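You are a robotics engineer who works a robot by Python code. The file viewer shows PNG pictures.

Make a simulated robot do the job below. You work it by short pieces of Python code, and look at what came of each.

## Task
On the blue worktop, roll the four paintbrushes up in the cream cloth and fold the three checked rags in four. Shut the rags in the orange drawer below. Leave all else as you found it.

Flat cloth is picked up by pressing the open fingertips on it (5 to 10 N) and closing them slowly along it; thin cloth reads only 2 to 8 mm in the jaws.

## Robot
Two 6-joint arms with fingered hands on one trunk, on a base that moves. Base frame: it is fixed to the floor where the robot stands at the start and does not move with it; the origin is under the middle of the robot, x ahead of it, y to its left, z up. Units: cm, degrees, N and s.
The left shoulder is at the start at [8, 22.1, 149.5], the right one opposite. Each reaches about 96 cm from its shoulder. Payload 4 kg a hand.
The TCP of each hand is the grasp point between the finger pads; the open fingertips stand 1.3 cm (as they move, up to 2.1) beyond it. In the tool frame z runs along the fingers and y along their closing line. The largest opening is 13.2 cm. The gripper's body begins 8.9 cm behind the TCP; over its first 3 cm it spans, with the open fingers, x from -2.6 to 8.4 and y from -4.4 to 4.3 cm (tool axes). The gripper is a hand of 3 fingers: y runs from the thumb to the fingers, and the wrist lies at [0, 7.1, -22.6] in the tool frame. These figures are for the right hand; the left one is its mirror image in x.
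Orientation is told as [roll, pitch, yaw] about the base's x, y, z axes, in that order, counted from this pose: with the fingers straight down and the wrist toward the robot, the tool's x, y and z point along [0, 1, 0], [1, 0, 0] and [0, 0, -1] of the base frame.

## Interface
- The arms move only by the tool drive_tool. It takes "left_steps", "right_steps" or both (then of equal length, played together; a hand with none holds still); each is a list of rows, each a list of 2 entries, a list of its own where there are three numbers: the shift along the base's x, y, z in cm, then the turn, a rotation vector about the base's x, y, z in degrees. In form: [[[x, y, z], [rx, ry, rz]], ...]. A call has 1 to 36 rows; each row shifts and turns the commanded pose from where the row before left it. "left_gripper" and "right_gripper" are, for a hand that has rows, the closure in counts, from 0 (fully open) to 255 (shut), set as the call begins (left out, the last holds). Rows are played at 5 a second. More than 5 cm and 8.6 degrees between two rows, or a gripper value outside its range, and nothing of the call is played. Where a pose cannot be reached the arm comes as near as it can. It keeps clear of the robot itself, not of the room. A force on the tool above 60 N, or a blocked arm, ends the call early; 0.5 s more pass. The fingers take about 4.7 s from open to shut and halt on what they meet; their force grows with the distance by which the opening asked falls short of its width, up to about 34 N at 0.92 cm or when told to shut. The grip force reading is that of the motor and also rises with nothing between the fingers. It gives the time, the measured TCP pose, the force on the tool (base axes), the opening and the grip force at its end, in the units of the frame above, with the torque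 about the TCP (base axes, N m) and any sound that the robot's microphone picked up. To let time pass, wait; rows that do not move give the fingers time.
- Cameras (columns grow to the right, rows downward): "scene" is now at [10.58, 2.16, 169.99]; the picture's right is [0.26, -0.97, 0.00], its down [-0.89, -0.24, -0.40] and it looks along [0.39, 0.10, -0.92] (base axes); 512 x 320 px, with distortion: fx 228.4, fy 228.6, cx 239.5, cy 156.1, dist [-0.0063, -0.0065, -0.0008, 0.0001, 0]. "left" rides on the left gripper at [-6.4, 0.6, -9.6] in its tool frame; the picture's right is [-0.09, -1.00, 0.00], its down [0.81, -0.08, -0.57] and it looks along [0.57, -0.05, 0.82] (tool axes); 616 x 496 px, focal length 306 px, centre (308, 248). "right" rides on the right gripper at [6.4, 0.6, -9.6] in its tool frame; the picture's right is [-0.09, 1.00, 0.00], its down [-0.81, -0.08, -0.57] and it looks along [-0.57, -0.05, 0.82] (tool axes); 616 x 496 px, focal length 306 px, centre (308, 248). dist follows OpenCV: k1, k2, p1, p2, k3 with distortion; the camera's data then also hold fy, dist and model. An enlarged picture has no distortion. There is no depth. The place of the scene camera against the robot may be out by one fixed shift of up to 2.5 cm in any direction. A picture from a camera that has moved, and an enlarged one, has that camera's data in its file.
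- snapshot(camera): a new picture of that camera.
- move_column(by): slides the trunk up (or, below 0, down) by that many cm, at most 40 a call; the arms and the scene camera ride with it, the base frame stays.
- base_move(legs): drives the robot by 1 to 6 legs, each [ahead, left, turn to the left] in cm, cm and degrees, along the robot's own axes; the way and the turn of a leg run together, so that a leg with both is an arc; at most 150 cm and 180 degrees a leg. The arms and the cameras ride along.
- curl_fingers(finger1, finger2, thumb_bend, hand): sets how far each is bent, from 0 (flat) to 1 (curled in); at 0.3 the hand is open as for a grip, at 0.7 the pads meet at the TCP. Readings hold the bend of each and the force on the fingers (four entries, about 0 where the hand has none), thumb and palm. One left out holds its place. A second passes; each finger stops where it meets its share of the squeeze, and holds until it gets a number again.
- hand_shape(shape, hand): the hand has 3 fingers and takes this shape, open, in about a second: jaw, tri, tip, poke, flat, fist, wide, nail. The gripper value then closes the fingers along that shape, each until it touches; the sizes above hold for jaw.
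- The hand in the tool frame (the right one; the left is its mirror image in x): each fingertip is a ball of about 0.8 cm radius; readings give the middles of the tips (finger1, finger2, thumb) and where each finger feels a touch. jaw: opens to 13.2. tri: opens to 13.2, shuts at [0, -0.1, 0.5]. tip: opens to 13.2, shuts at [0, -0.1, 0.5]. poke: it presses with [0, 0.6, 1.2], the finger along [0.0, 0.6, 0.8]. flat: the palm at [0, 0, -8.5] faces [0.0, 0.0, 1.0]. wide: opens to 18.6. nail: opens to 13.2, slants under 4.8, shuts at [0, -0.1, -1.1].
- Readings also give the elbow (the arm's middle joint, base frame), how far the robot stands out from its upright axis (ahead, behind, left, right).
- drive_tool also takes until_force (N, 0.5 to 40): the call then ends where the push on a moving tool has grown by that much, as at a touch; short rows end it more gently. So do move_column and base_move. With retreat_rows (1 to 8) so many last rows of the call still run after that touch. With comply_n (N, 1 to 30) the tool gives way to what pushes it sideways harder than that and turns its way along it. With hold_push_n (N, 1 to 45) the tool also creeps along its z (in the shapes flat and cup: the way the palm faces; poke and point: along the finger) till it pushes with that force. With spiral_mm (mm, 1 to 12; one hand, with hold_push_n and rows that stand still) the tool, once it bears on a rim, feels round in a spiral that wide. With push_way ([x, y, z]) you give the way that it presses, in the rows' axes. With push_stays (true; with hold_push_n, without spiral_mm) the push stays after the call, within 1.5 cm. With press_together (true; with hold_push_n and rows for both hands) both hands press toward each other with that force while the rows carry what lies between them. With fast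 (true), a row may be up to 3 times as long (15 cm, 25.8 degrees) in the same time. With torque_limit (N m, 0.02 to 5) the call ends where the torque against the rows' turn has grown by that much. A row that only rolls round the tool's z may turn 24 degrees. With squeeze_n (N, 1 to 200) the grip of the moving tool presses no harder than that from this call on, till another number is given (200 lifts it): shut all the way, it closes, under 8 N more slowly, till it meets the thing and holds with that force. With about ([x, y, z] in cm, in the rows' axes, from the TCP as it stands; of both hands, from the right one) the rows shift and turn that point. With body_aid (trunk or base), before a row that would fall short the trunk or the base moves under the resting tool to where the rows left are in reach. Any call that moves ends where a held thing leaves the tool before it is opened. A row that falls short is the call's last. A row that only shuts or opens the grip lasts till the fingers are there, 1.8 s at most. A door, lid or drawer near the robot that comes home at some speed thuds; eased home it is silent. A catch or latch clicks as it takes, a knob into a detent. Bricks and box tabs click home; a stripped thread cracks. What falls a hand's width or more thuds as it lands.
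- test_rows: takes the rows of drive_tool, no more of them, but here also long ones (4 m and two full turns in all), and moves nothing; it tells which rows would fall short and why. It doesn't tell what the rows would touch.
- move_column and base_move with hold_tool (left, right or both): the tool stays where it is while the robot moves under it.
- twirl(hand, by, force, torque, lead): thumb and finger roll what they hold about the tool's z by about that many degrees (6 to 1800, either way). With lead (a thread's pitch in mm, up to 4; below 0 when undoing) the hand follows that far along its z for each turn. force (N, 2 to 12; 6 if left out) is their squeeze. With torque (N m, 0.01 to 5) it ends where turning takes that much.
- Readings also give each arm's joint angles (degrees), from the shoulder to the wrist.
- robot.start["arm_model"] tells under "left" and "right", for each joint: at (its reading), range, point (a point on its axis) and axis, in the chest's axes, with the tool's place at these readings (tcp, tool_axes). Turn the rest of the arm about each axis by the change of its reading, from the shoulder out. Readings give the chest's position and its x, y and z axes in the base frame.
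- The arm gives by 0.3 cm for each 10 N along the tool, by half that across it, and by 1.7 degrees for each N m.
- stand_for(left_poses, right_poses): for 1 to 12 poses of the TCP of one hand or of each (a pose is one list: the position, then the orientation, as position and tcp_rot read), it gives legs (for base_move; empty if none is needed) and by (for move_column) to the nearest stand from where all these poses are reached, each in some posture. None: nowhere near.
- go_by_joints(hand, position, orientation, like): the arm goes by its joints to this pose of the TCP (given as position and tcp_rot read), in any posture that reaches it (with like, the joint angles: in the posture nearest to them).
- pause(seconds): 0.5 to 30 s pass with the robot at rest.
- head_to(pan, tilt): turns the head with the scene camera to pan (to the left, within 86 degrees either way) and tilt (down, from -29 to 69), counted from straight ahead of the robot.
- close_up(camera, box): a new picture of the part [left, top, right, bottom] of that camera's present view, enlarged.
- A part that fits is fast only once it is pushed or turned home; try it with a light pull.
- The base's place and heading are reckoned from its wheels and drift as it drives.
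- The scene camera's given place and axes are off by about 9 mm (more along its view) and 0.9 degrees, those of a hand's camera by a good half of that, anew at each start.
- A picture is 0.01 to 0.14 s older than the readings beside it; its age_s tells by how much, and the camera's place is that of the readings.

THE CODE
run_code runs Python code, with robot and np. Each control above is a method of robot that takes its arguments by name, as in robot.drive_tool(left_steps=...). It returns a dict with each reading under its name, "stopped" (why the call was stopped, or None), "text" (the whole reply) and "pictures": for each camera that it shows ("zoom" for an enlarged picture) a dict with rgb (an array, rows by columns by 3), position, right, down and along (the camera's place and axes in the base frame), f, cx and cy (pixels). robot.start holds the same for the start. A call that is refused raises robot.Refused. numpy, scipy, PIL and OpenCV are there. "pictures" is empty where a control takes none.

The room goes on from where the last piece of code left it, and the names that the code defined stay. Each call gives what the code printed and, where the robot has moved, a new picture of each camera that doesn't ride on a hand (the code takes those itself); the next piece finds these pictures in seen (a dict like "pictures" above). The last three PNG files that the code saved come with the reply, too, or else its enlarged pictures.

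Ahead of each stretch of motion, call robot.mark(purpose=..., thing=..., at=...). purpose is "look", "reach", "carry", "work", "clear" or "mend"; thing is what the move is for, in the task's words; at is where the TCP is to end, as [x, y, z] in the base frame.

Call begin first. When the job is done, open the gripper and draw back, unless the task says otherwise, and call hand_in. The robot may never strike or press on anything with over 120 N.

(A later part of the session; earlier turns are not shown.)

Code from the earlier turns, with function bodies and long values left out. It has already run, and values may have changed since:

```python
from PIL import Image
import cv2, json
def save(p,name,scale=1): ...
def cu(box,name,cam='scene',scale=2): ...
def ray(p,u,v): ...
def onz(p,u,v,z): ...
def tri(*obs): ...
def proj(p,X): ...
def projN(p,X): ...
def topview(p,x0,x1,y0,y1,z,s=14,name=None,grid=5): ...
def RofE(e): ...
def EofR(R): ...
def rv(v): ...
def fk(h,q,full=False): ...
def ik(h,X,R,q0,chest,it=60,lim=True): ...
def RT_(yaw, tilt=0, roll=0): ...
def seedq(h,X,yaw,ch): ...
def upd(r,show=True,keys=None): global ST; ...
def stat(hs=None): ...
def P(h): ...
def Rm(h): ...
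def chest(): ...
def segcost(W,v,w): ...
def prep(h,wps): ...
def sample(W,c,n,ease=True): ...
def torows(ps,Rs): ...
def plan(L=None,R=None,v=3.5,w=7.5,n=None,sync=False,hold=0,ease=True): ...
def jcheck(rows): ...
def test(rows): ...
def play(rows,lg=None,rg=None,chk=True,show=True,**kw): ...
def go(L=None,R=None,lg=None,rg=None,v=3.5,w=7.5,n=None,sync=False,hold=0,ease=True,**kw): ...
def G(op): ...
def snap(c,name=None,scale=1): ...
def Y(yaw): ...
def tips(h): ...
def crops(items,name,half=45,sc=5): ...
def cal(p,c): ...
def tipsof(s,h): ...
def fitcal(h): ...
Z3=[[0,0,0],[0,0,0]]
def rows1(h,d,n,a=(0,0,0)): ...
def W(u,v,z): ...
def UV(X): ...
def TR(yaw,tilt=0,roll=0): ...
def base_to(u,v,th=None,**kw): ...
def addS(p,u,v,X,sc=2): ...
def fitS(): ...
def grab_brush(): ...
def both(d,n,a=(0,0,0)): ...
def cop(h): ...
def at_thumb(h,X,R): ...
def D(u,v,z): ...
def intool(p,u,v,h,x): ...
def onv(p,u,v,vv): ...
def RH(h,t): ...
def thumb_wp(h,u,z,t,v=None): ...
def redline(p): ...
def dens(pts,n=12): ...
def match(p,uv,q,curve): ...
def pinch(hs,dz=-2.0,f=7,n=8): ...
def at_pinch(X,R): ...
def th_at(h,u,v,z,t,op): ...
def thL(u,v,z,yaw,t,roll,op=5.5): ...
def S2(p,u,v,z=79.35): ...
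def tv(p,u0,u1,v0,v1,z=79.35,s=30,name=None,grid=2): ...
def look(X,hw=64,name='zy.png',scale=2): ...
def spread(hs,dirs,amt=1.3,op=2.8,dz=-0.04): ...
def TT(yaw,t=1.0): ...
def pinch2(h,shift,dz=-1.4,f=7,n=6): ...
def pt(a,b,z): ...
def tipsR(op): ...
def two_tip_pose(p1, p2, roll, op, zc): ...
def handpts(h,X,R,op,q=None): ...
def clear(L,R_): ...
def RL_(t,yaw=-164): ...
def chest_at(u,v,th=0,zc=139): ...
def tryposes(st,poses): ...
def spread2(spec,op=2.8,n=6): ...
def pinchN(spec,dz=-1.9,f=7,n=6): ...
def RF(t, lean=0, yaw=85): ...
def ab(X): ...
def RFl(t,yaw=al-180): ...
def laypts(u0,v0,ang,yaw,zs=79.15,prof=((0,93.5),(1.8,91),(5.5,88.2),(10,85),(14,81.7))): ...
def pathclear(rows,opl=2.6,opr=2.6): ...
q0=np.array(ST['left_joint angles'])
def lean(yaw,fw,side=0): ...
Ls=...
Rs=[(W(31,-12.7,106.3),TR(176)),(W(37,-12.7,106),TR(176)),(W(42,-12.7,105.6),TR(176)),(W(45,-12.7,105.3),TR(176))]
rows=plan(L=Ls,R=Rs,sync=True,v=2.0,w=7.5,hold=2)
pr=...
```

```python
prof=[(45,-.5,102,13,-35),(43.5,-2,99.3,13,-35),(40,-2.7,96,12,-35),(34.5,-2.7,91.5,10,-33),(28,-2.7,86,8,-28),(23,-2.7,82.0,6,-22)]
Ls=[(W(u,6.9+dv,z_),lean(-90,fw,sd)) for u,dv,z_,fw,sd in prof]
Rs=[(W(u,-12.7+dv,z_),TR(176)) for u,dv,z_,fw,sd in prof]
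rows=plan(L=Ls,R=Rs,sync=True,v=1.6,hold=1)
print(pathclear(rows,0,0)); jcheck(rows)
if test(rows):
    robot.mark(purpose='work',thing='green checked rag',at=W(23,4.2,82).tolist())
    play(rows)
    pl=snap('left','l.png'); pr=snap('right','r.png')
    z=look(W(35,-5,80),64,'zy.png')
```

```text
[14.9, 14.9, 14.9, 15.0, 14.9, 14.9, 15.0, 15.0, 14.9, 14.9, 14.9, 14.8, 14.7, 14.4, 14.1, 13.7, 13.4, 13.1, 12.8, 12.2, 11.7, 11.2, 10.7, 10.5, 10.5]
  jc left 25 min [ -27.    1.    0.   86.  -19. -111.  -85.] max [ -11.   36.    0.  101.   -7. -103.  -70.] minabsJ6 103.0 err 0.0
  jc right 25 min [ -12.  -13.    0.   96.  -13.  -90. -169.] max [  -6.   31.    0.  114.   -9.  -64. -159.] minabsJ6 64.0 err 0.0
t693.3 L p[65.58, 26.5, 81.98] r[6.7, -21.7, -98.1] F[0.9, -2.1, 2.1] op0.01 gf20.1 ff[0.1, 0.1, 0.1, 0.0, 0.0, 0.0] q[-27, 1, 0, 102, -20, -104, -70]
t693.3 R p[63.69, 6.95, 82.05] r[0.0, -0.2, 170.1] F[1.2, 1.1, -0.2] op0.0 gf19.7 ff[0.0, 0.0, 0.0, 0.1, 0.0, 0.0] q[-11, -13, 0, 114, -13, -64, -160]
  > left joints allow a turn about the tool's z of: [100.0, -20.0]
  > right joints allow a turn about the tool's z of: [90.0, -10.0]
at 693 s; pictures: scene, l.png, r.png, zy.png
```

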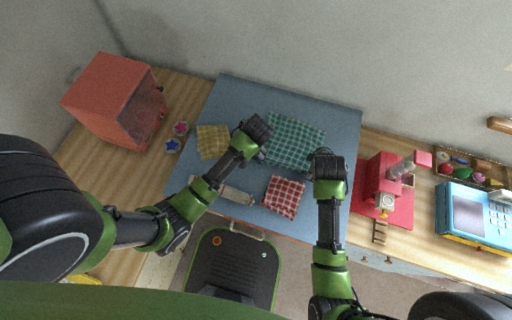

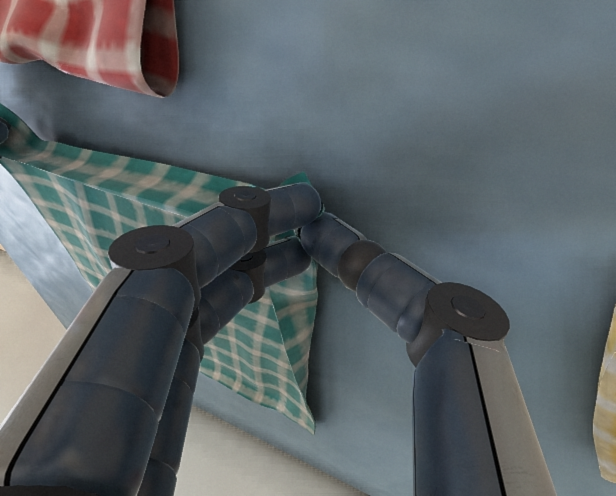

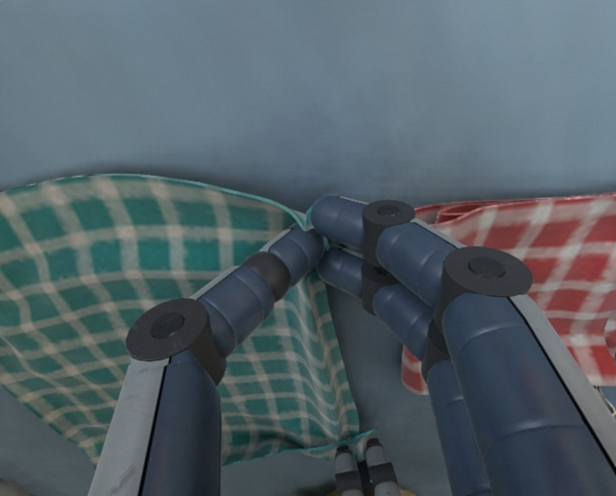

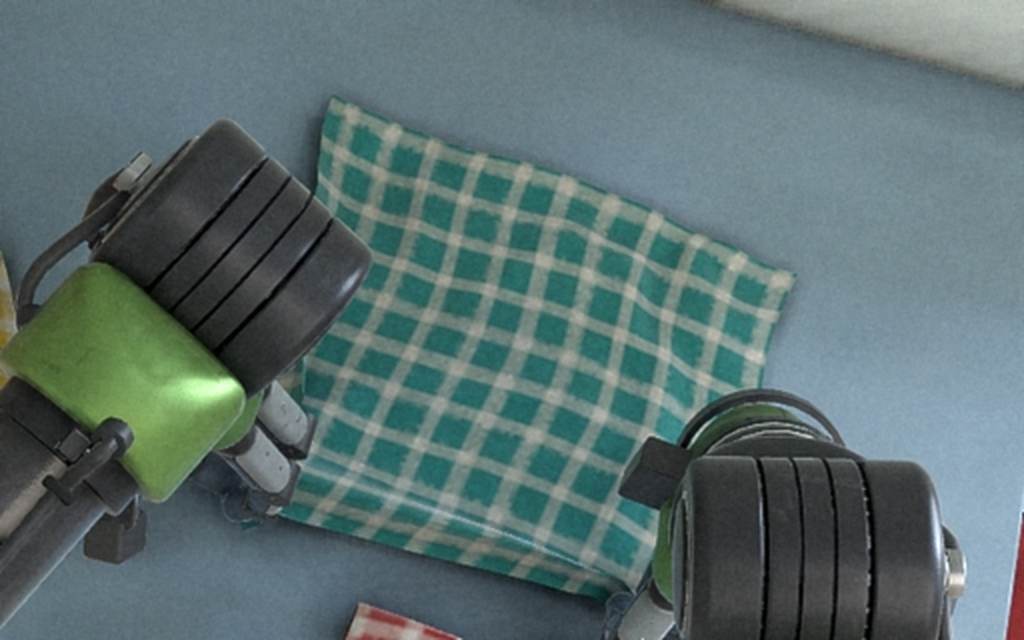

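```python
a=tv(cal(z,'scene'),20,50,-22,12,z=79.35,s=22); 
zl=cu([180,170,380,450],'a.png','left',1.5)
b=tv(cal(zl,'left'),20,50,-6,12,z=79.6,s=22)
Image.fromarray(np.hstack([a,b])).save('tv.png')
```

```text
at 693 s; pictures: a.png, tv.png
```

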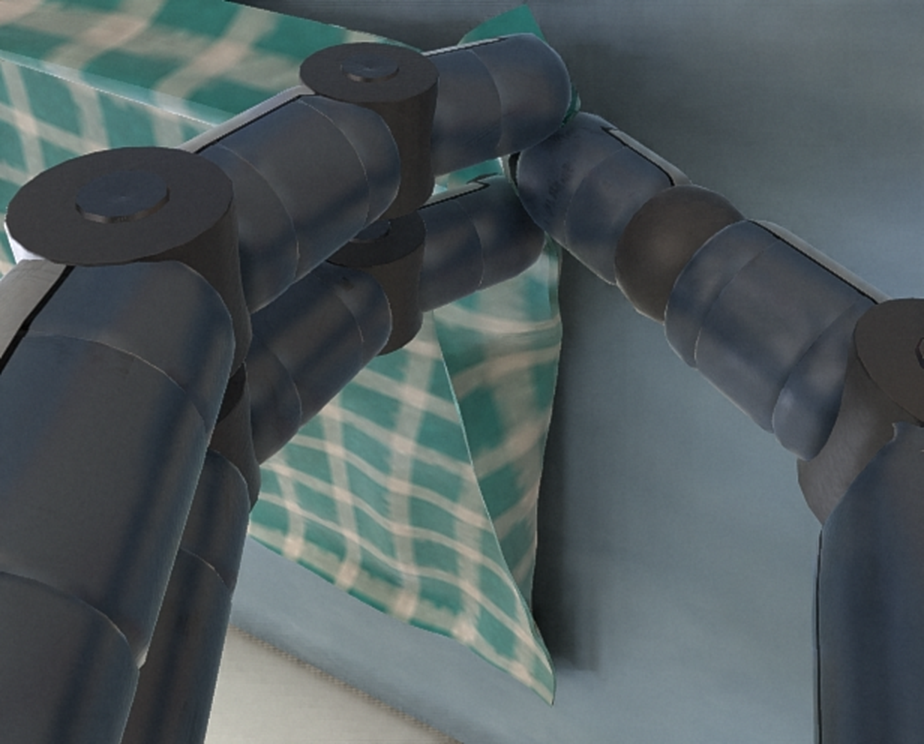

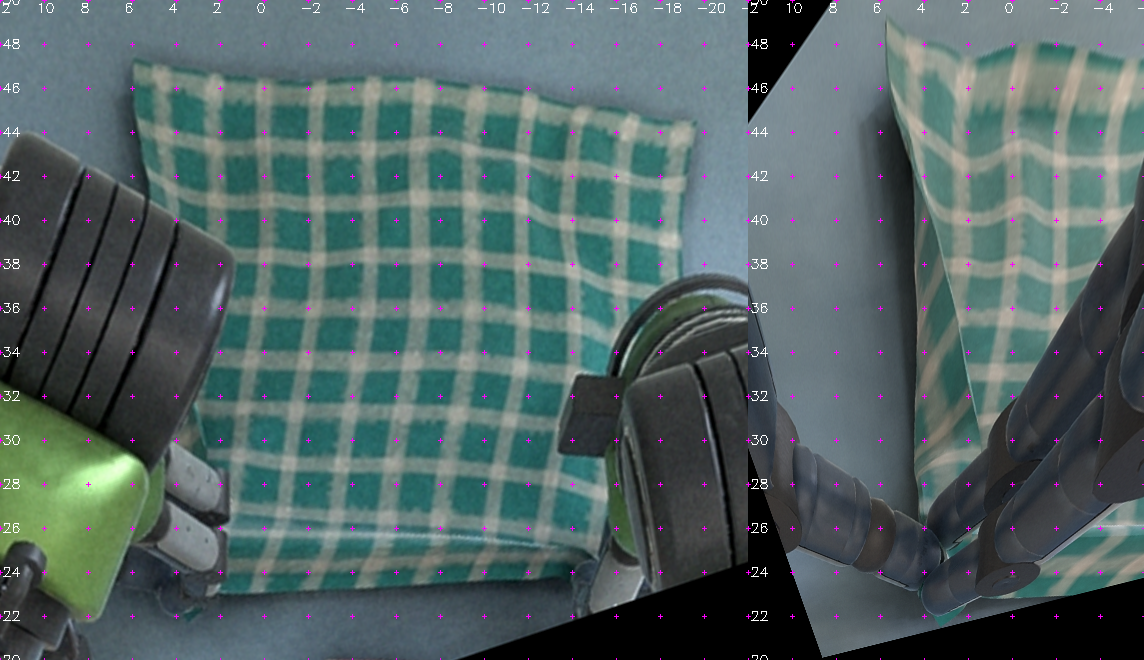

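```python
robot.mark(purpose='clear',thing='green checked rag',at=W(31,5,87).tolist())
rows={'left':[Z3]+rows1('left',D(-.5,4.0,-.3),7)['left'],'right':[Z3]+rows1('right',D(-1.0,-2.0,0),7)['right']}
play(rows,lg=G(2.8),rg=G(2.8))
rows=plan(L=[(W(23,9.5,86),lean(-100,5,-18)),(W(27,8,88),lean(-140,2,-8)),(W(32,5,87),TR(-182))],R=[(W(22.5,-18,86),TR(175)),(W(27,-17.5,87.5),TR(175)),(W(32,-16.5,87),TR(175))],sync=True,v=3)
print(min(pathclear(rows)))
play(rows)
pl=snap('left','l.png'); pr=snap('right','r.png')
z=look(W(35,-5,80),64,'zy.png')
```

```text
t696.2 L p[65.46, 30.59, 81.72] r[6.7, -21.7, -98.1] F[0.4, -0.6, 2.0] op3.0 gf0.1 ff[0.1, 0.0, 0.1, 0.0, 0.1, 0.0] q[-22, -2, 0, 104, -20, -102, -75]
t696.2 R p[62.46, 5.08, 82.05] r[0.0, -0.2, 170.1] F[0.9, -0.2, -0.4] op2.79 gf0.1 ff[0.0, 0.0, 0.0, 0.1, 0.0, 0.1] q[-8, -15, 0, 116, -11, -63, -163]
  > left joints allow a turn about the tool's z of: [90.0, -20.0]
  > right joints allow a turn about the tool's z of: [90.0, 0.0]
10.1
t699.6 L p[74.67, 26.44, 87.01] r[-0.1, -0.3, 172.6] F[0.0, 0.3, 1.1] op3.0 gf0.1 ff[0.1, 0.0, 0.1, 0.1, 0.1, 0.0] q[-26, 9, 0, 99, -14, -71, -159]
t699.6 R p[72.55, 5.02, 86.96] r[-0.2, 0.2, 169.6] F[-0.1, -0.2, -0.3] op2.79 gf0.1 ff[0.0, 0.1, 0.0, 0.1, 0.1, 0.1] q[-7, 1, 0, 108, -10, -71, -166]
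  > left joints allow a turn about the tool's z of: [10.0, -90.0]
  > right joints allow a turn about the tool's z of: [90.0, 0.0]
at 700 s; pictures: scene, l.png, r.png, zy.png
```

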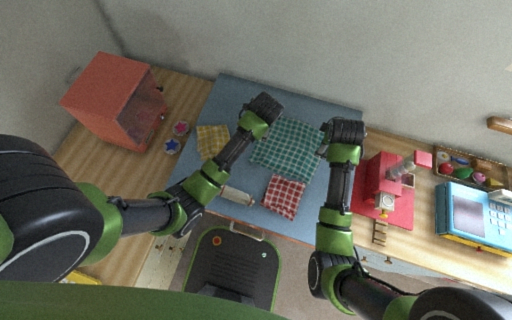

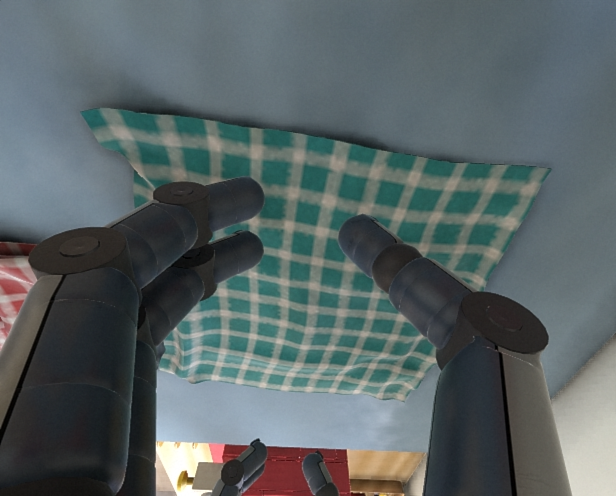

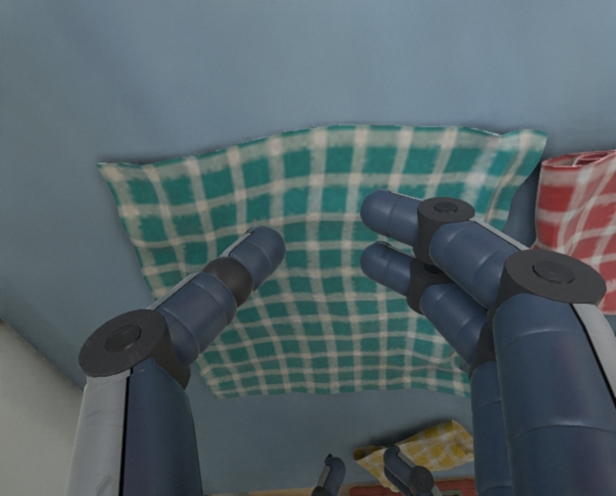

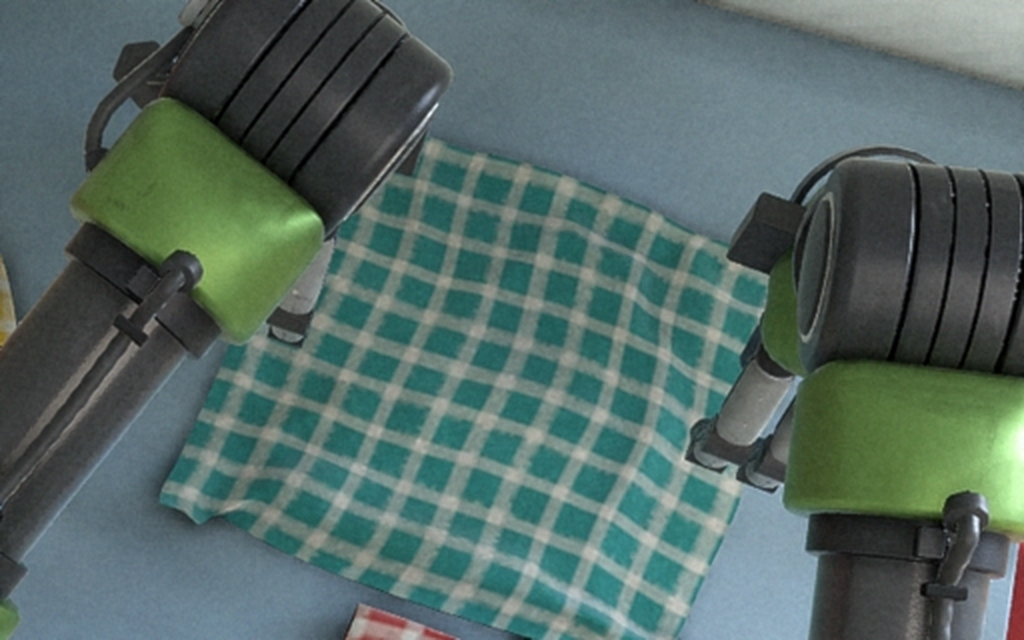

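```python
a=tv(cal(pl,'left'),18,50,-4,10,z=79.35,s=28,grid=2); b=tv(cal(pr,'right'),18,50,-22,-8,z=79.5,s=28,grid=2)
c=tv(cal(z,'scene'),18,50,-22,10,z=79.4,s=28,grid=2)
Image.fromarray(np.hstack([a,b])).save('tv.png'); Image.fromarray(c).save('tv2.png')
cl,cr=cal(pl,'left'),cal(pr,'right')
print('NL',UV(onz(cl,80,112,79.4)),'FL',UV(onz(cl,551,168,79.3)),'NR',UV(onz(cr,548,132,79.4)),'FR',UV(onz(cr,97,163,79.3)))
```

```text
NL [19.97  7.02 79.4 ] FL [46.26  5.84 79.3 ] NR [ 19.7  -16.52  79.4 ] FR [ 44.29 -19.26  79.3 ]
at 700 s; pictures: tv.png, tv2.png
```

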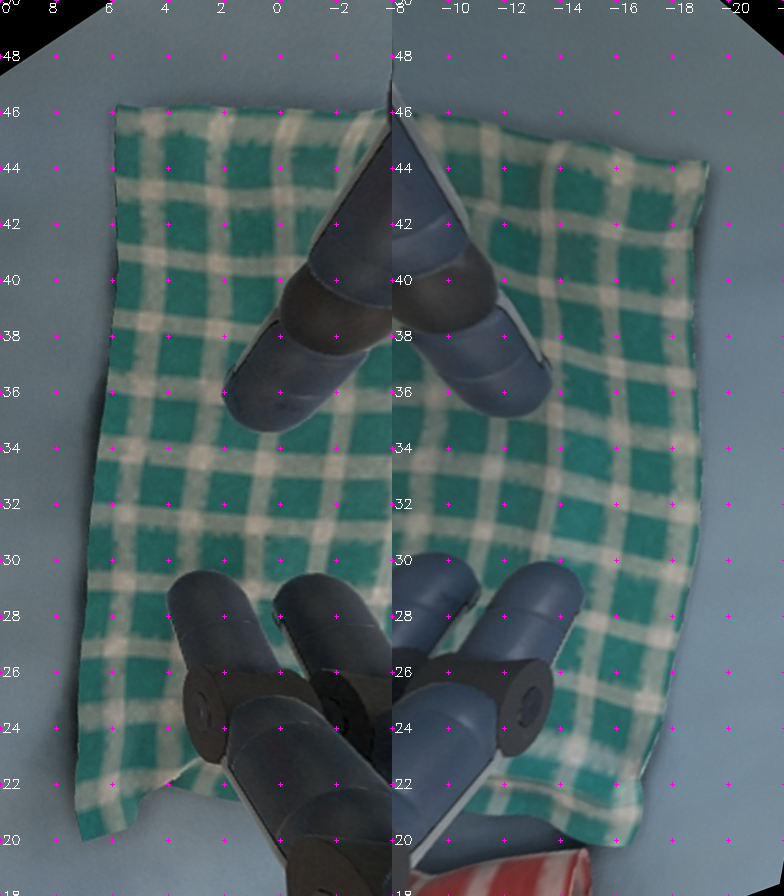

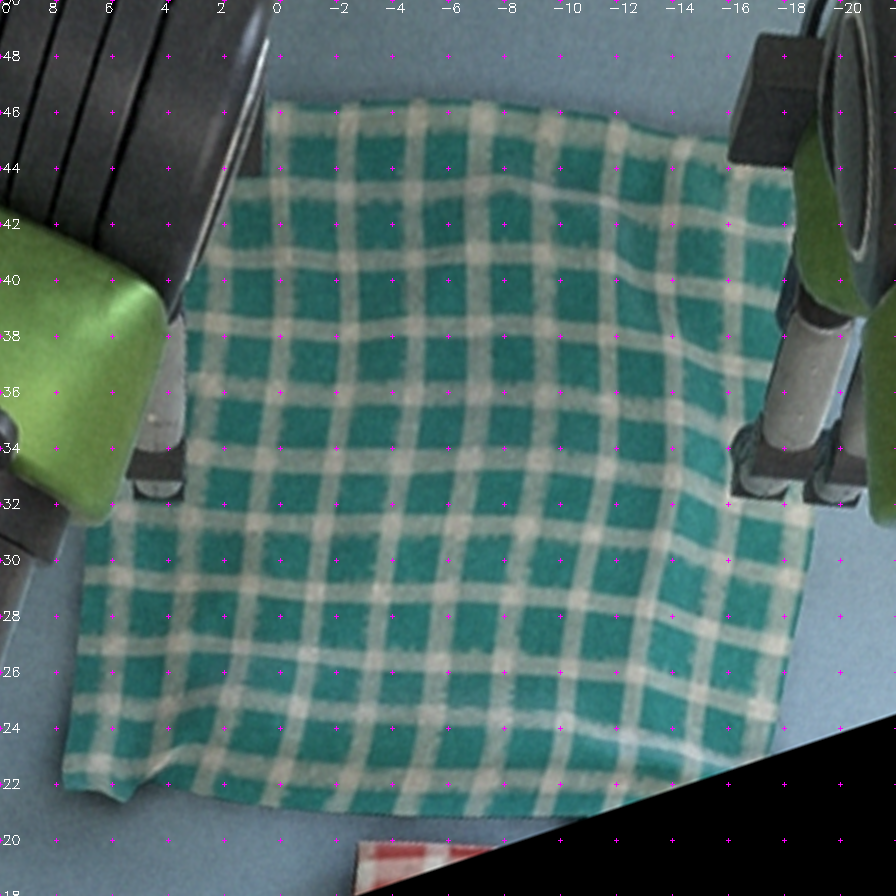

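```python
robot.mark(purpose='reach',thing='green checked rag',at=W(33.5,4.2,80.5).tolist())
go(L=[(W(33.5,4.2,82.1),TT(-184,1))],R=[(W(32.05,-16.6,82.1),TT(175,1))],sync=True,v=2.0)
pl=snap('left'); pr=snap('right')
a=tv(cal(pl,'left'),26,40,-2,10,z=79.35,s=36,grid=2); b=tv(cal(pr,'right'),26,40,-22,-10,z=79.4,s=36,grid=2)
for im,h,v1 in ((a,'left',10),(b,'right',-10)):
    for t in tips(h):
        q=UV(t); cv2.circle(im,(int((v1-q[1])*36),int((40-q[0])*36)),29,(255,0,0),2)
Image.fromarray(np.hstack([a,b])).save('tv.png')
```

```text
t701.2 L p[76.07, 25.53, 82.11] r[0.4, -0.9, 170.6] F[0.3, -0.1, 1.6] op3.0 gf0.1 ff[0.1, 0.1, 0.1, 0.0, 0.1, 0.1] q[-25, 11, 0, 89, -12, -62, -160]
t701.2 R p[72.69, 4.87, 82.12] r[0.2, -0.8, 169.6] F[0.3, -0.2, 0.0] op2.79 gf0.0 ff[0.0, 0.1, 0.0, 0.0, 0.0, 0.0] q[-6, 1, 0, 101, -10, -64, -164]
  > left joints allow a turn about the tool's z of: [10.0, -100.0]
  > right joints allow a turn about the tool's z of: [100.0, 0.0]
at 701 s; pictures: scene, tv.png
```

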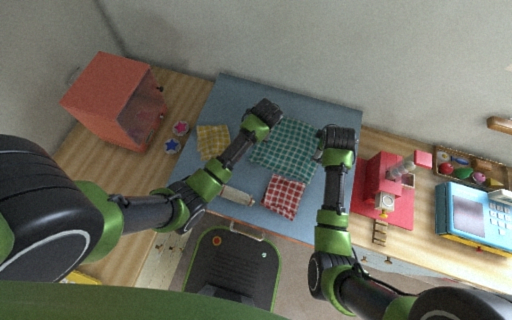

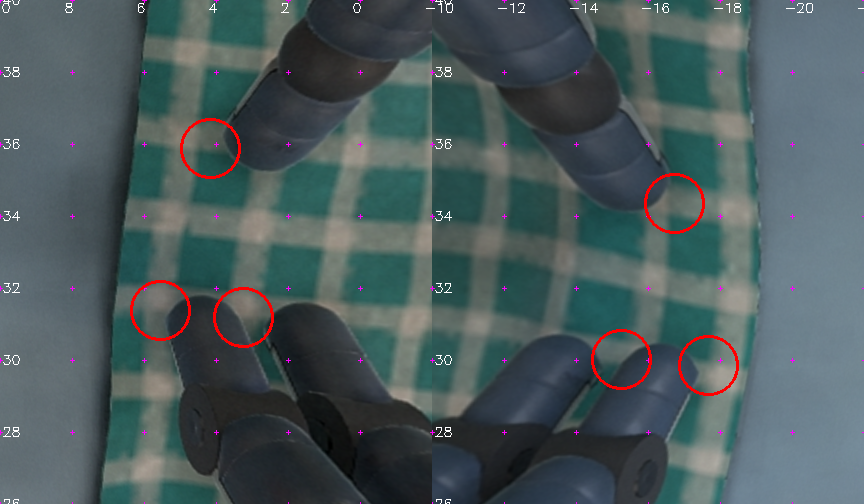

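```python
pinchN({'left':D(0,0,0),'right':D(0,0,0)},dz=-2.0)
pl=snap('left','l.png'); pr=snap('right','r.png')
```

```text
STOPPED: stopped in row 5 (left hand): the force on the tool changed by as much as was asked; the commanded pose now lies on the row's line, as far along as the tool got
  > left joints allow a turn about the tool's z of: [10.0, -110.0]
  > right joints allow a turn about the tool's z of: [100.0, 0.0]
  > stopped in row 5 (left hand): the force on the tool changed by as much as was asked; the commanded pose now lies on the row's line, as far along as the tool got
  > left joints allow a turn about the tool's z of: [10.0, -110.0]
  > right joints allow a turn about the tool's z of: [100.0, 0.0]
cop [(array([ 0.66, -0.54,  5.1 ]), array([-1.97, -1.61])), (array([-0.04,  0.4 ,  8.3 ]), array([0.76, 0.86]))]
t707.9 L p[76.06, 25.47, 80.26] r[0.1, -0.7, 170.6] F[0.6, -0.2, 6.9] op1.15 gf7.2 ff[0.0, 0.1, 0.0, 0.0, 0.0, 0.0] q[-25, 11, 0, 86, -13, -59, -159]
t707.9 R p[72.73, 4.9, 80.55] r[0.2, -0.8, 169.1] F[0.7, -0.1, 7.6] op0.0 gf7.2 ff[0.1, 0.0, 0.0, 0.0, 0.0, 0.1] q[-6, 1, 0, 98, -11, -61, -163]
  > left joints allow a turn about the tool's z of: [10.0, -120.0]
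  > right joints allow a turn about the tool's z of: [100.0, 0.0]
at 708 s; pictures: scene, l.png, r.png
```

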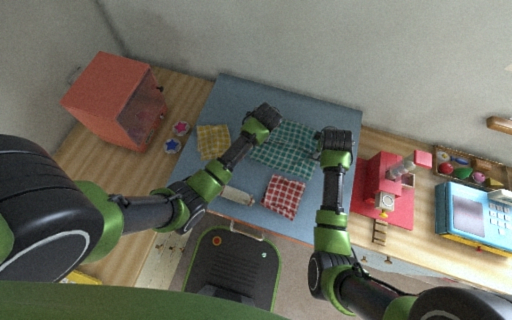

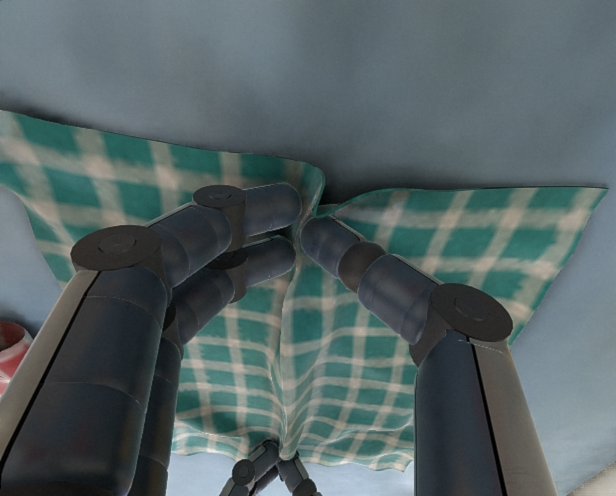

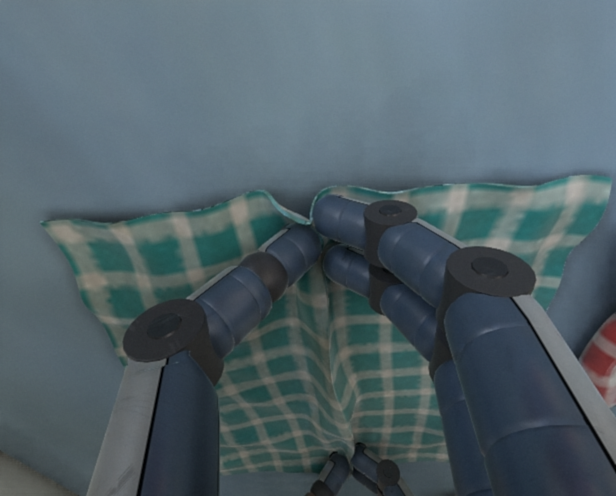

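```python
play({'left':[Z3]*4,'right':[Z3]*4},lg=255,rg=255,squeeze_n=20,hold_push_n=4,chk=False)
pl=snap('left','l.png'); print([UV(t) for t in tips('left')])
```

```text
t708.9 L p[76.02, 25.47, 80.2] r[0.0, -0.8, 170.6] F[0.0, -0.9, 3.9] op0.92 gf19.4 ff[0.0, 0.0, 0.0, 0.0, 0.1, 0.0] q[-25, 11, 0, 86, -13, -59, -159]
t708.9 R p[72.73, 4.88, 80.56] r[0.3, -0.9, 169.1] F[1.2, 0.0, 3.4] op0.0 gf20.7 ff[0.0, 0.0, 0.0, 0.0, 0.0, 0.1] q[-6, 1, 0, 98, -11, -62, -163]
  > left joints allow a turn about the tool's z of: [10.0, -110.0]
  > right joints allow a turn about the tool's z of: [100.0, 0.0]
[array([32.94,  5.43, 80.04]), array([32.78,  3.02, 80.03]), array([34.07,  4.22, 80.2 ])]
at 709 s; pictures: scene, l.png
```

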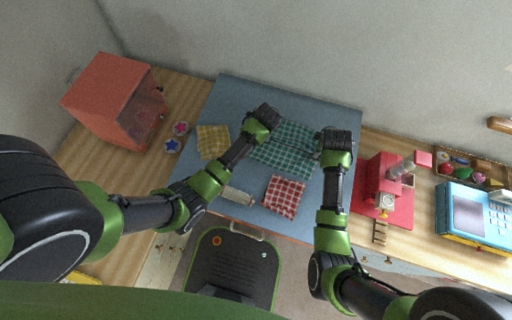

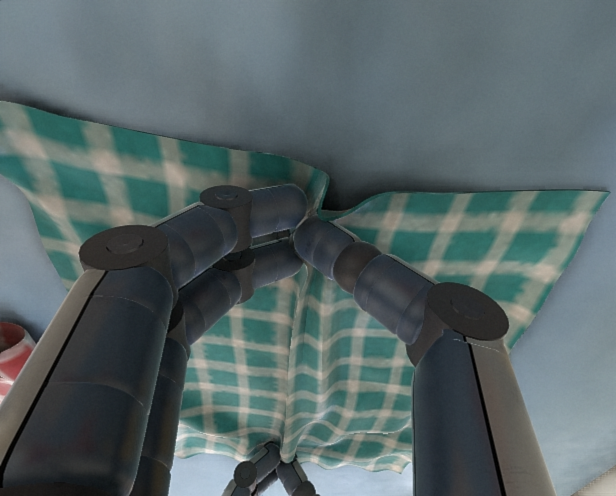

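```python
robot.mark(purpose='work',thing='green checked rag',at=W(38,4.2,94.5).tolist())
rows=plan(L=[(W(33.5,4.2,82.5),TT(-184,1)),(W(34.5,4.15,88),TR(-184)),(W(38.5,4.0,94.5),TR(-184))],R=[(W(32.05,-16.6,82.5),TT(175,1)),(W(33.1,-16.6,88),TR(175)),(W(37.1,-16.6,94.5),TR(175))],sync=True,v=1.3,hold=2)
play(rows)
pl=snap('left','l.png'); pr=snap('right','r.png')
z=look(W(38,-6,88),56,'zy.png')
```

```text
t712.3 L p[81.08, 24.81, 94.42] r[0.3, -0.2, 170.6] F[0.2, 0.2, 1.4] op0.88 gf19.9 ff[0.0, 0.0, 0.1, 0.0, 0.0, 0.1] q[-23, 21, 0, 95, -10, -78, -165]
t712.3 R p[77.6, 4.42, 94.25] r[-0.3, -0.1, 169.6] F[0.4, -0.1, -0.5] op0.0 gf20.1 ff[0.0, 0.1, 0.1, 0.1, 0.0, 0.0] q[-5, 12, 0, 108, -8, -81, -168]
  > left joints allow a turn about the tool's z of: [0.0, -80.0]
  > right joints allow a turn about the tool's z of: [80.0, 0.0]
at 713 s; pictures: scene, l.png, r.png, zy.png
```

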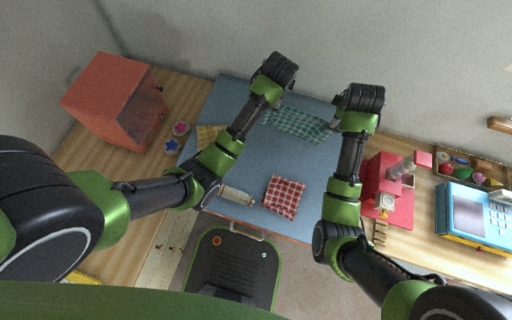

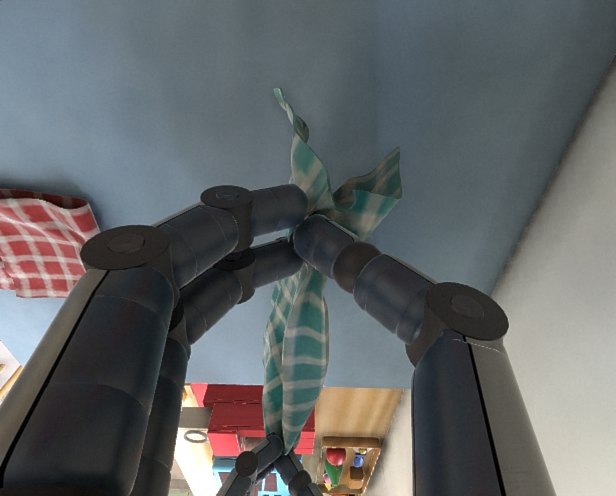

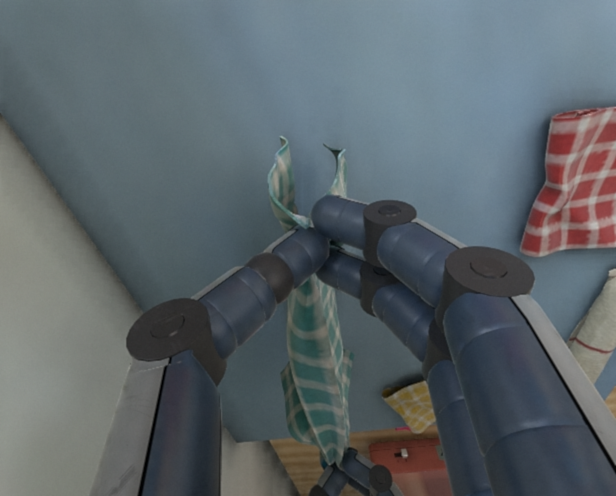

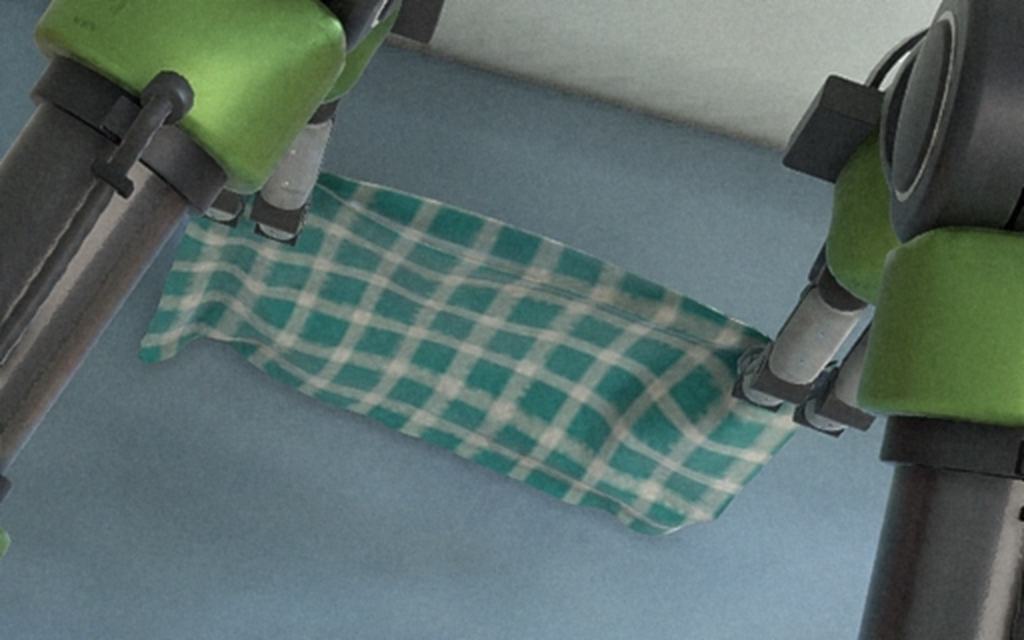

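```python
e=np.array([-np.cos(np.radians(4)),np.sin(np.radians(4))])
prof=[(0.3,92.8),(2.8,91),(6.3,88.4),(10.5,85),(14.3,81.8)]
Ls=[(W(38.5+s*e[0],4.25+s*e[1],z_),TR(-184)) for s,z_ in prof]
Rs=[(W(37.3+s*e[0],-16.85+s*e[1],z_),TR(175.5)) for s,z_ in prof]
robot.mark(purpose='work',thing='green checked rag',at=Ls[-1][0].tolist())
rows=plan(L=Ls,R=Rs,sync=True,v=1.4,hold=1)
play(rows)
pl=snap('left','l.png'); pr=snap('right','r.png')
z=look(W(31,-6,80),56,'zy.png')
```

```text
t717.0 L p[66.95, 27.4, 81.83] r[0.1, 0.3, 170.0] F[0.5, -1.8, 1.7] op0.88 gf19.9 ff[0.1, 0.0, 0.0, 0.0, 0.0, 0.0] q[-29, -3, 0, 105, -16, -64, -156]
t717.0 R p[63.69, 6.57, 81.86] r[0.2, 0.0, 170.1] F[1.5, 1.2, 0.2] op0.0 gf19.4 ff[0.0, 0.1, 0.0, 0.0, 0.0, 0.0] q[-11, -13, 0, 114, -13, -63, -160]
  > left joints allow a turn about the tool's z of: [10.0, -90.0]
  > right joints allow a turn about the tool's z of: [90.0, 0.0]
at 717 s; pictures: scene, l.png, r.png, zy.png
```

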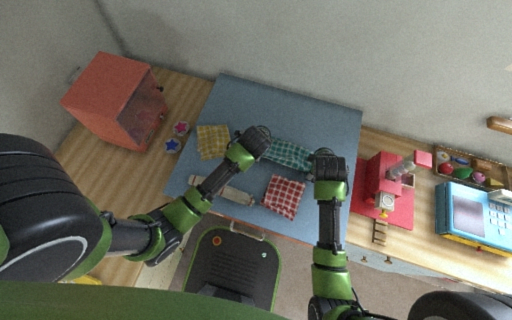

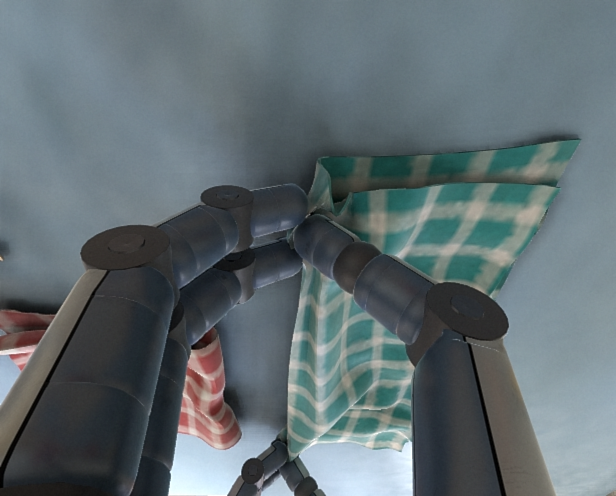

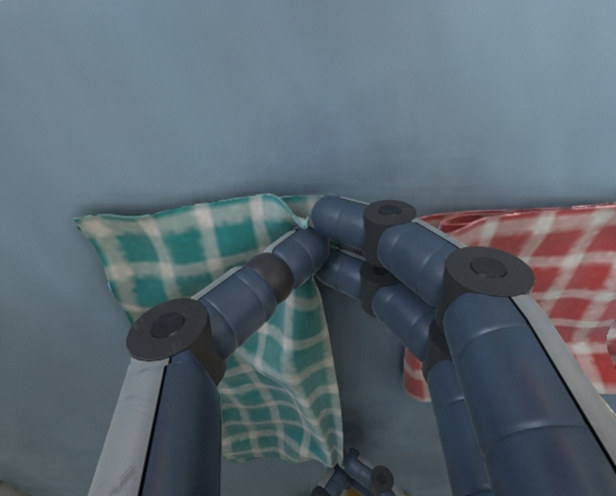

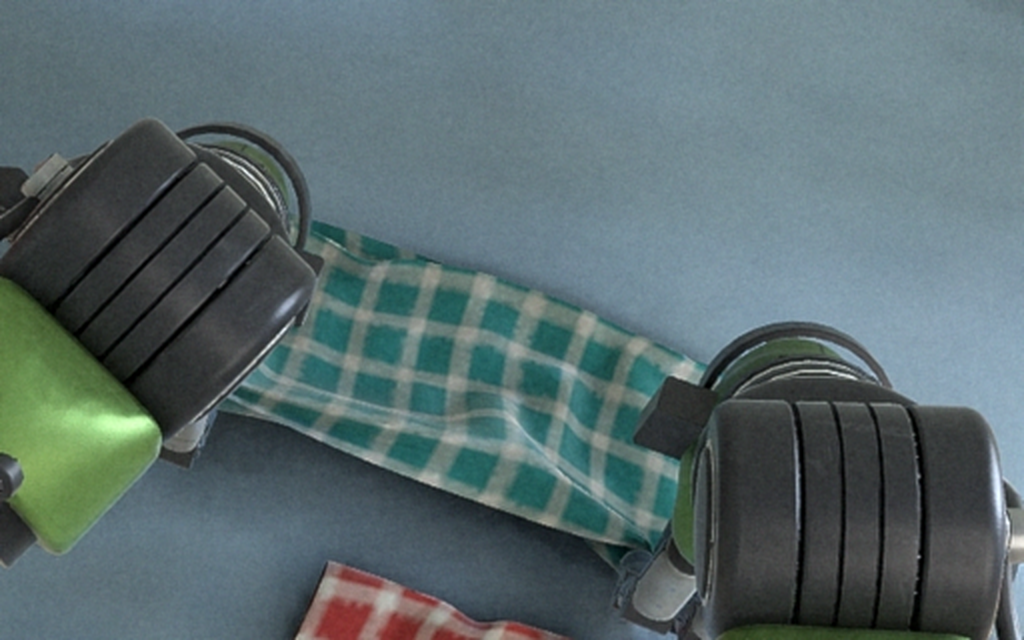

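```python
robot.mark(purpose='clear',thing='green checked rag',at=W(29,8,87).tolist())
rows={'left':[Z3]+rows1('left',D(-1.6,.6,.3),7)['left'],'right':[Z3]+rows1('right',D(-1.6,-.5,.3),7)['right']}
play(rows,lg=G(2.8),rg=G(2.8))
rows=plan(L=[(W(22.8,6.2,85.5),TR(-180)),(W(26,7,87),TR(-140)),(W(29.5,6,86.5),TR(-95))],R=[(W(21.7,-16.8,85.5),TR(175)),(W(24,-20,89),TR(172)),(W(27,-25,90),TR(165))],sync=True,v=3)
print(min(pathclear(rows)))
play(rows)
pl=snap('left','l.png'); pr=snap('right','r.png')
z=look(W(30,-6,80),56,'zy.png')
```

```text
t719.9 L p[65.39, 28.19, 82.06] r[0.1, 0.2, 170.1] F[1.1, -0.1, 1.7] op2.86 gf0.1 ff[0.0, 0.1, 0.0, 0.0, 0.1, 0.0] q[-30, -6, 0, 108, -16, -65, -156]
t719.9 R p[62.11, 6.18, 82.11] r[0.2, 0.0, 170.1] F[0.9, -0.7, -0.1] op2.8 gf0.0 ff[0.1, 0.0, 0.0, 0.1, 0.1, 0.0] q[-11, -15, 0, 116, -13, -63, -160]
  > left joints allow a turn about the tool's z of: [10.0, -90.0]
  > right joints allow a turn about the tool's z of: [90.0, 0.0]
10.7
t723.2 L p[72.24, 27.7, 86.52] r[-0.3, 0.1, -100.6] F[-0.3, 0.1, 1.4] op2.86 gf0.0 ff[0.0, 0.1, 0.1, 0.0, 0.0, 0.0] q[-30, 18, 0, 86, -41, -115, -82]
t723.2 R p[66.79, -2.96, 89.96] r[-0.2, -0.4, 159.4] F[0.3, 0.4, -0.2] op2.8 gf0.0 ff[0.0, 0.0, 0.0, 0.1, 0.0, 0.1] q[4, -5, 0, 121, -9, -77, -167]
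  > left joints allow a turn about the tool's z of: [90.0, 0.0]
  > right joints allow a turn about the tool's z of: [80.0, 0.0]
at 723 s; pictures: scene, l.png, r.png, zy.png
```

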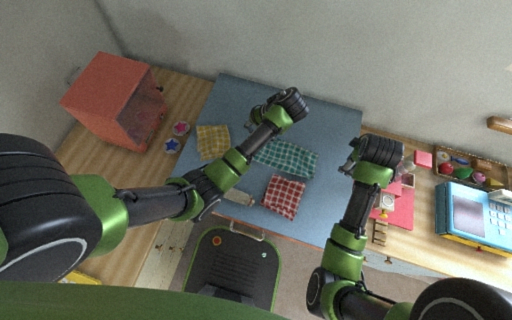

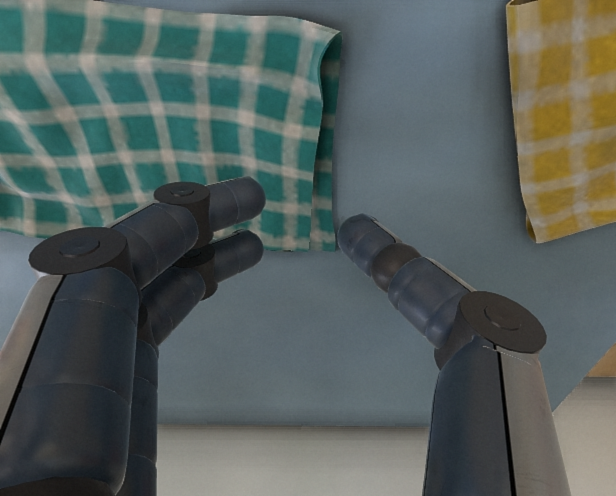

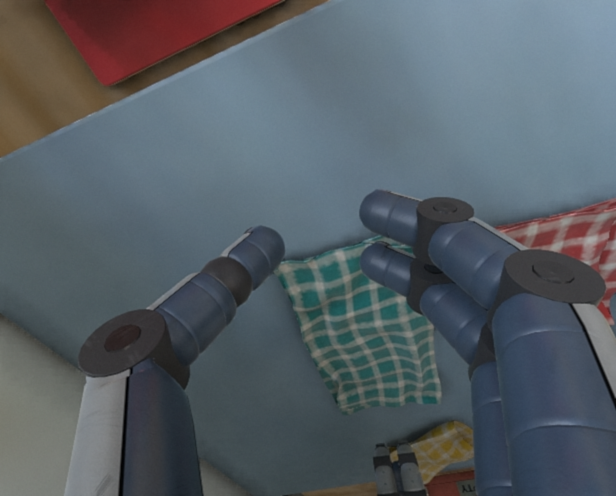

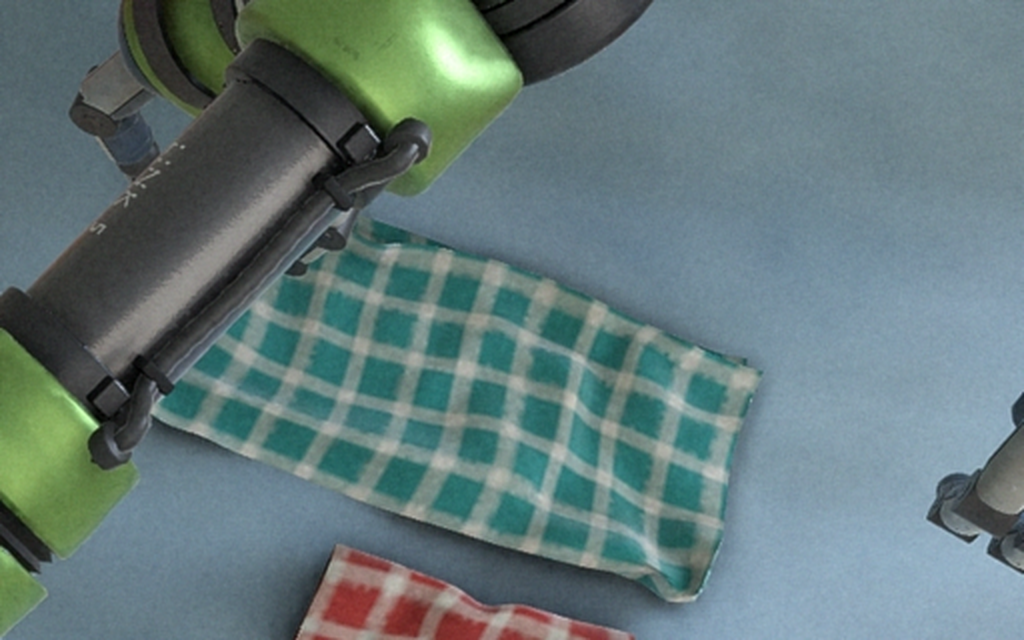

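```python
a=tv(cal(pl,'left'),18,40,-6,12,z=79.5,s=26); b=tv(cal(z,'scene'),18,40,-22,10,z=79.6,s=26)
Image.fromarray(np.hstack([a,b])).save('tv.png')
cl=cal(pl,'left'); cs=cal(z,'scene')
print('L near',UV(onz(cl,342,34,79.7)),'L bot mid',UV(onz(cl,333,150,79.3)),'L top mid',UV(onz(cl,315,150,79.6)),'L far bot',UV(onz(cl,336,250,79.3)),'top',UV(onz(cl,310,250,79.5)))
print('R near',UV(onz(cs,697/2,600/2,79.8)),'R mid',UV(onz(cs,728/2,480/2,79.6)),'R far',UV(onz(cs,763/2,370/2,79.4)))
```

```text
L near [23.12  7.67 79.7 ] L bot mid [28.35  7.61 79.3 ] L top mid [28.27  6.61 79.6 ] L far bot [35.08  8.21 79.3 ] top [34.97  6.45 79.5 ]
R near [ 22.11 -17.47  79.8 ] R mid [ 27.81 -17.75  79.6 ] R far [ 33.41 -18.3   79.4 ]
at 723 s; pictures: tv.png
```

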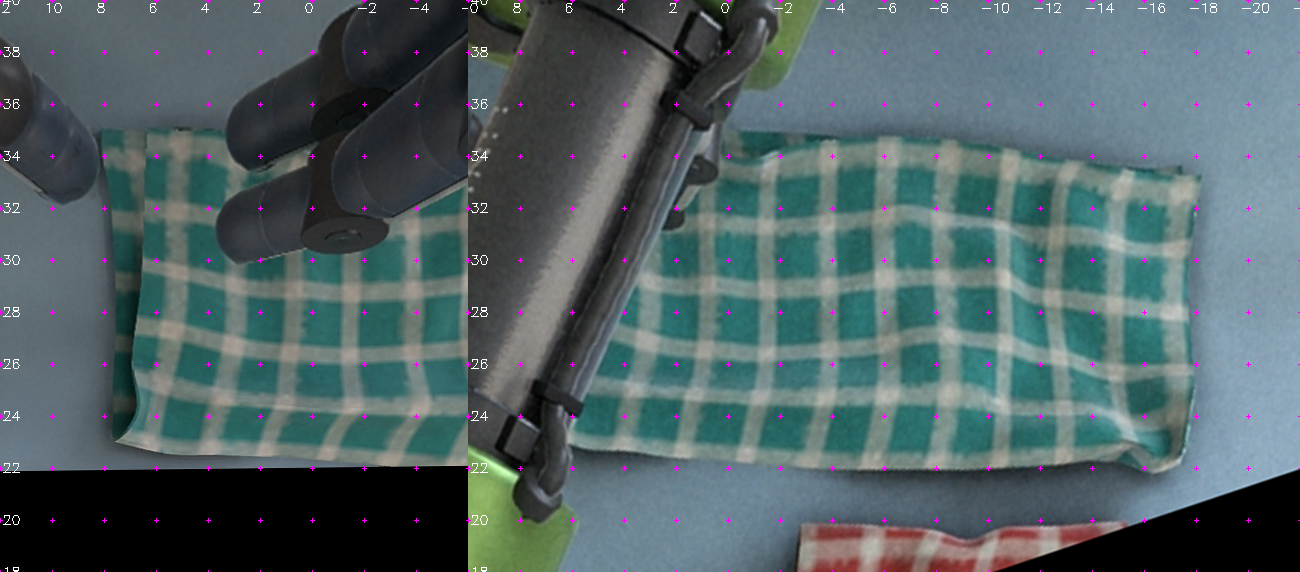

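```python
al=87.2; S0=np.array([27.75,-17.75]); d=np.array([np.cos(np.radians(al)),np.sin(np.radians(al))]); r_=np.array([d[1],-d[0]])
def RFl(t,yaw=None): return rv(D(*d,0)*t)@TR(al-180 if yaw is None else yaw)
for Rp in [(16,-34,93,146),(14,-36,93,142),(12,-40,93,136)]:
    print(Rp,clear((pt(2,0,84),RFl(0),2.8),(W(*Rp[:3]),TR(Rp[3]),2.8)))
rows=plan(L=[(pt(23.05,0,84),TT(al-180,2.5)),(pt(23.05,0,82.1),TT(al-180,2.5))],R=[(W(19,-30,92),TR(153)),(W(14,-36,93),TR(142))],sync=True,v=2.5)
if test(rows):
    robot.mark(purpose='reach',thing='green checked rag',at=pt(21,0,80.5).tolist())
    play(rows,lg=G(4.3))
    pl=snap('left','l.png')
    im=tv(cal(pl,'left'),22,38,-2,12,z=79.3,s=40,grid=2)
    for t in tips('left'):
        q=UV(t); cv2.circle(im,(int((12-q[1])*40),int((38-q[0])*40)),32,(255,0,0),2); print(ab(t))
    Image.fromarray(im).save('tv.png')
```

```text
(16, -34, 93, 146) (np.float64(6.2), 25, 23, 'lowR', 93.9, array([  21.,  -17.,    0.,  137.,  -10.,  -81., -166.]))
(14, -36, 93, 142) (np.float64(9.0), 25, 23, 'lowR', 93.9, array([  26.,  -19.,    0.,  138.,  -10.,  -80., -167.]))
(12, -40, 93, 136) (np.float64(13.2), 25, 23, 'lowR', 93.9, array([  35.,  -18.,    0.,  138.,   -8.,  -80., -170.]))
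t725.7 L p[71.63, 26.97, 82.14] r[0.0, -2.5, -98.3] F[0.1, 0.1, 1.9] op4.21 gf0.1 ff[0.0, 0.0, 0.0, 0.1, 0.0, 0.0] q[-30, 17, 0, 80, -36, -111, -75]
t725.7 R p[52.75, -12.62, 92.99] r[0.2, 0.2, 136.3] F[1.2, 0.0, -0.6] op2.8 gf0.1 ff[0.0, 0.1, 0.0, 0.0, 0.0, 0.1] q[26, -19, 0, 138, -10, -80, -167]
  > left joints allow a turn about the tool's z of: [100.0, 0.0]
  > right joints allow a turn about the tool's z of: [70.0, 0.0]
[20.11 -1.09]
[20.08  1.18]
[26.07  0.08]
at 726 s; pictures: scene, l.png, tv.png
```

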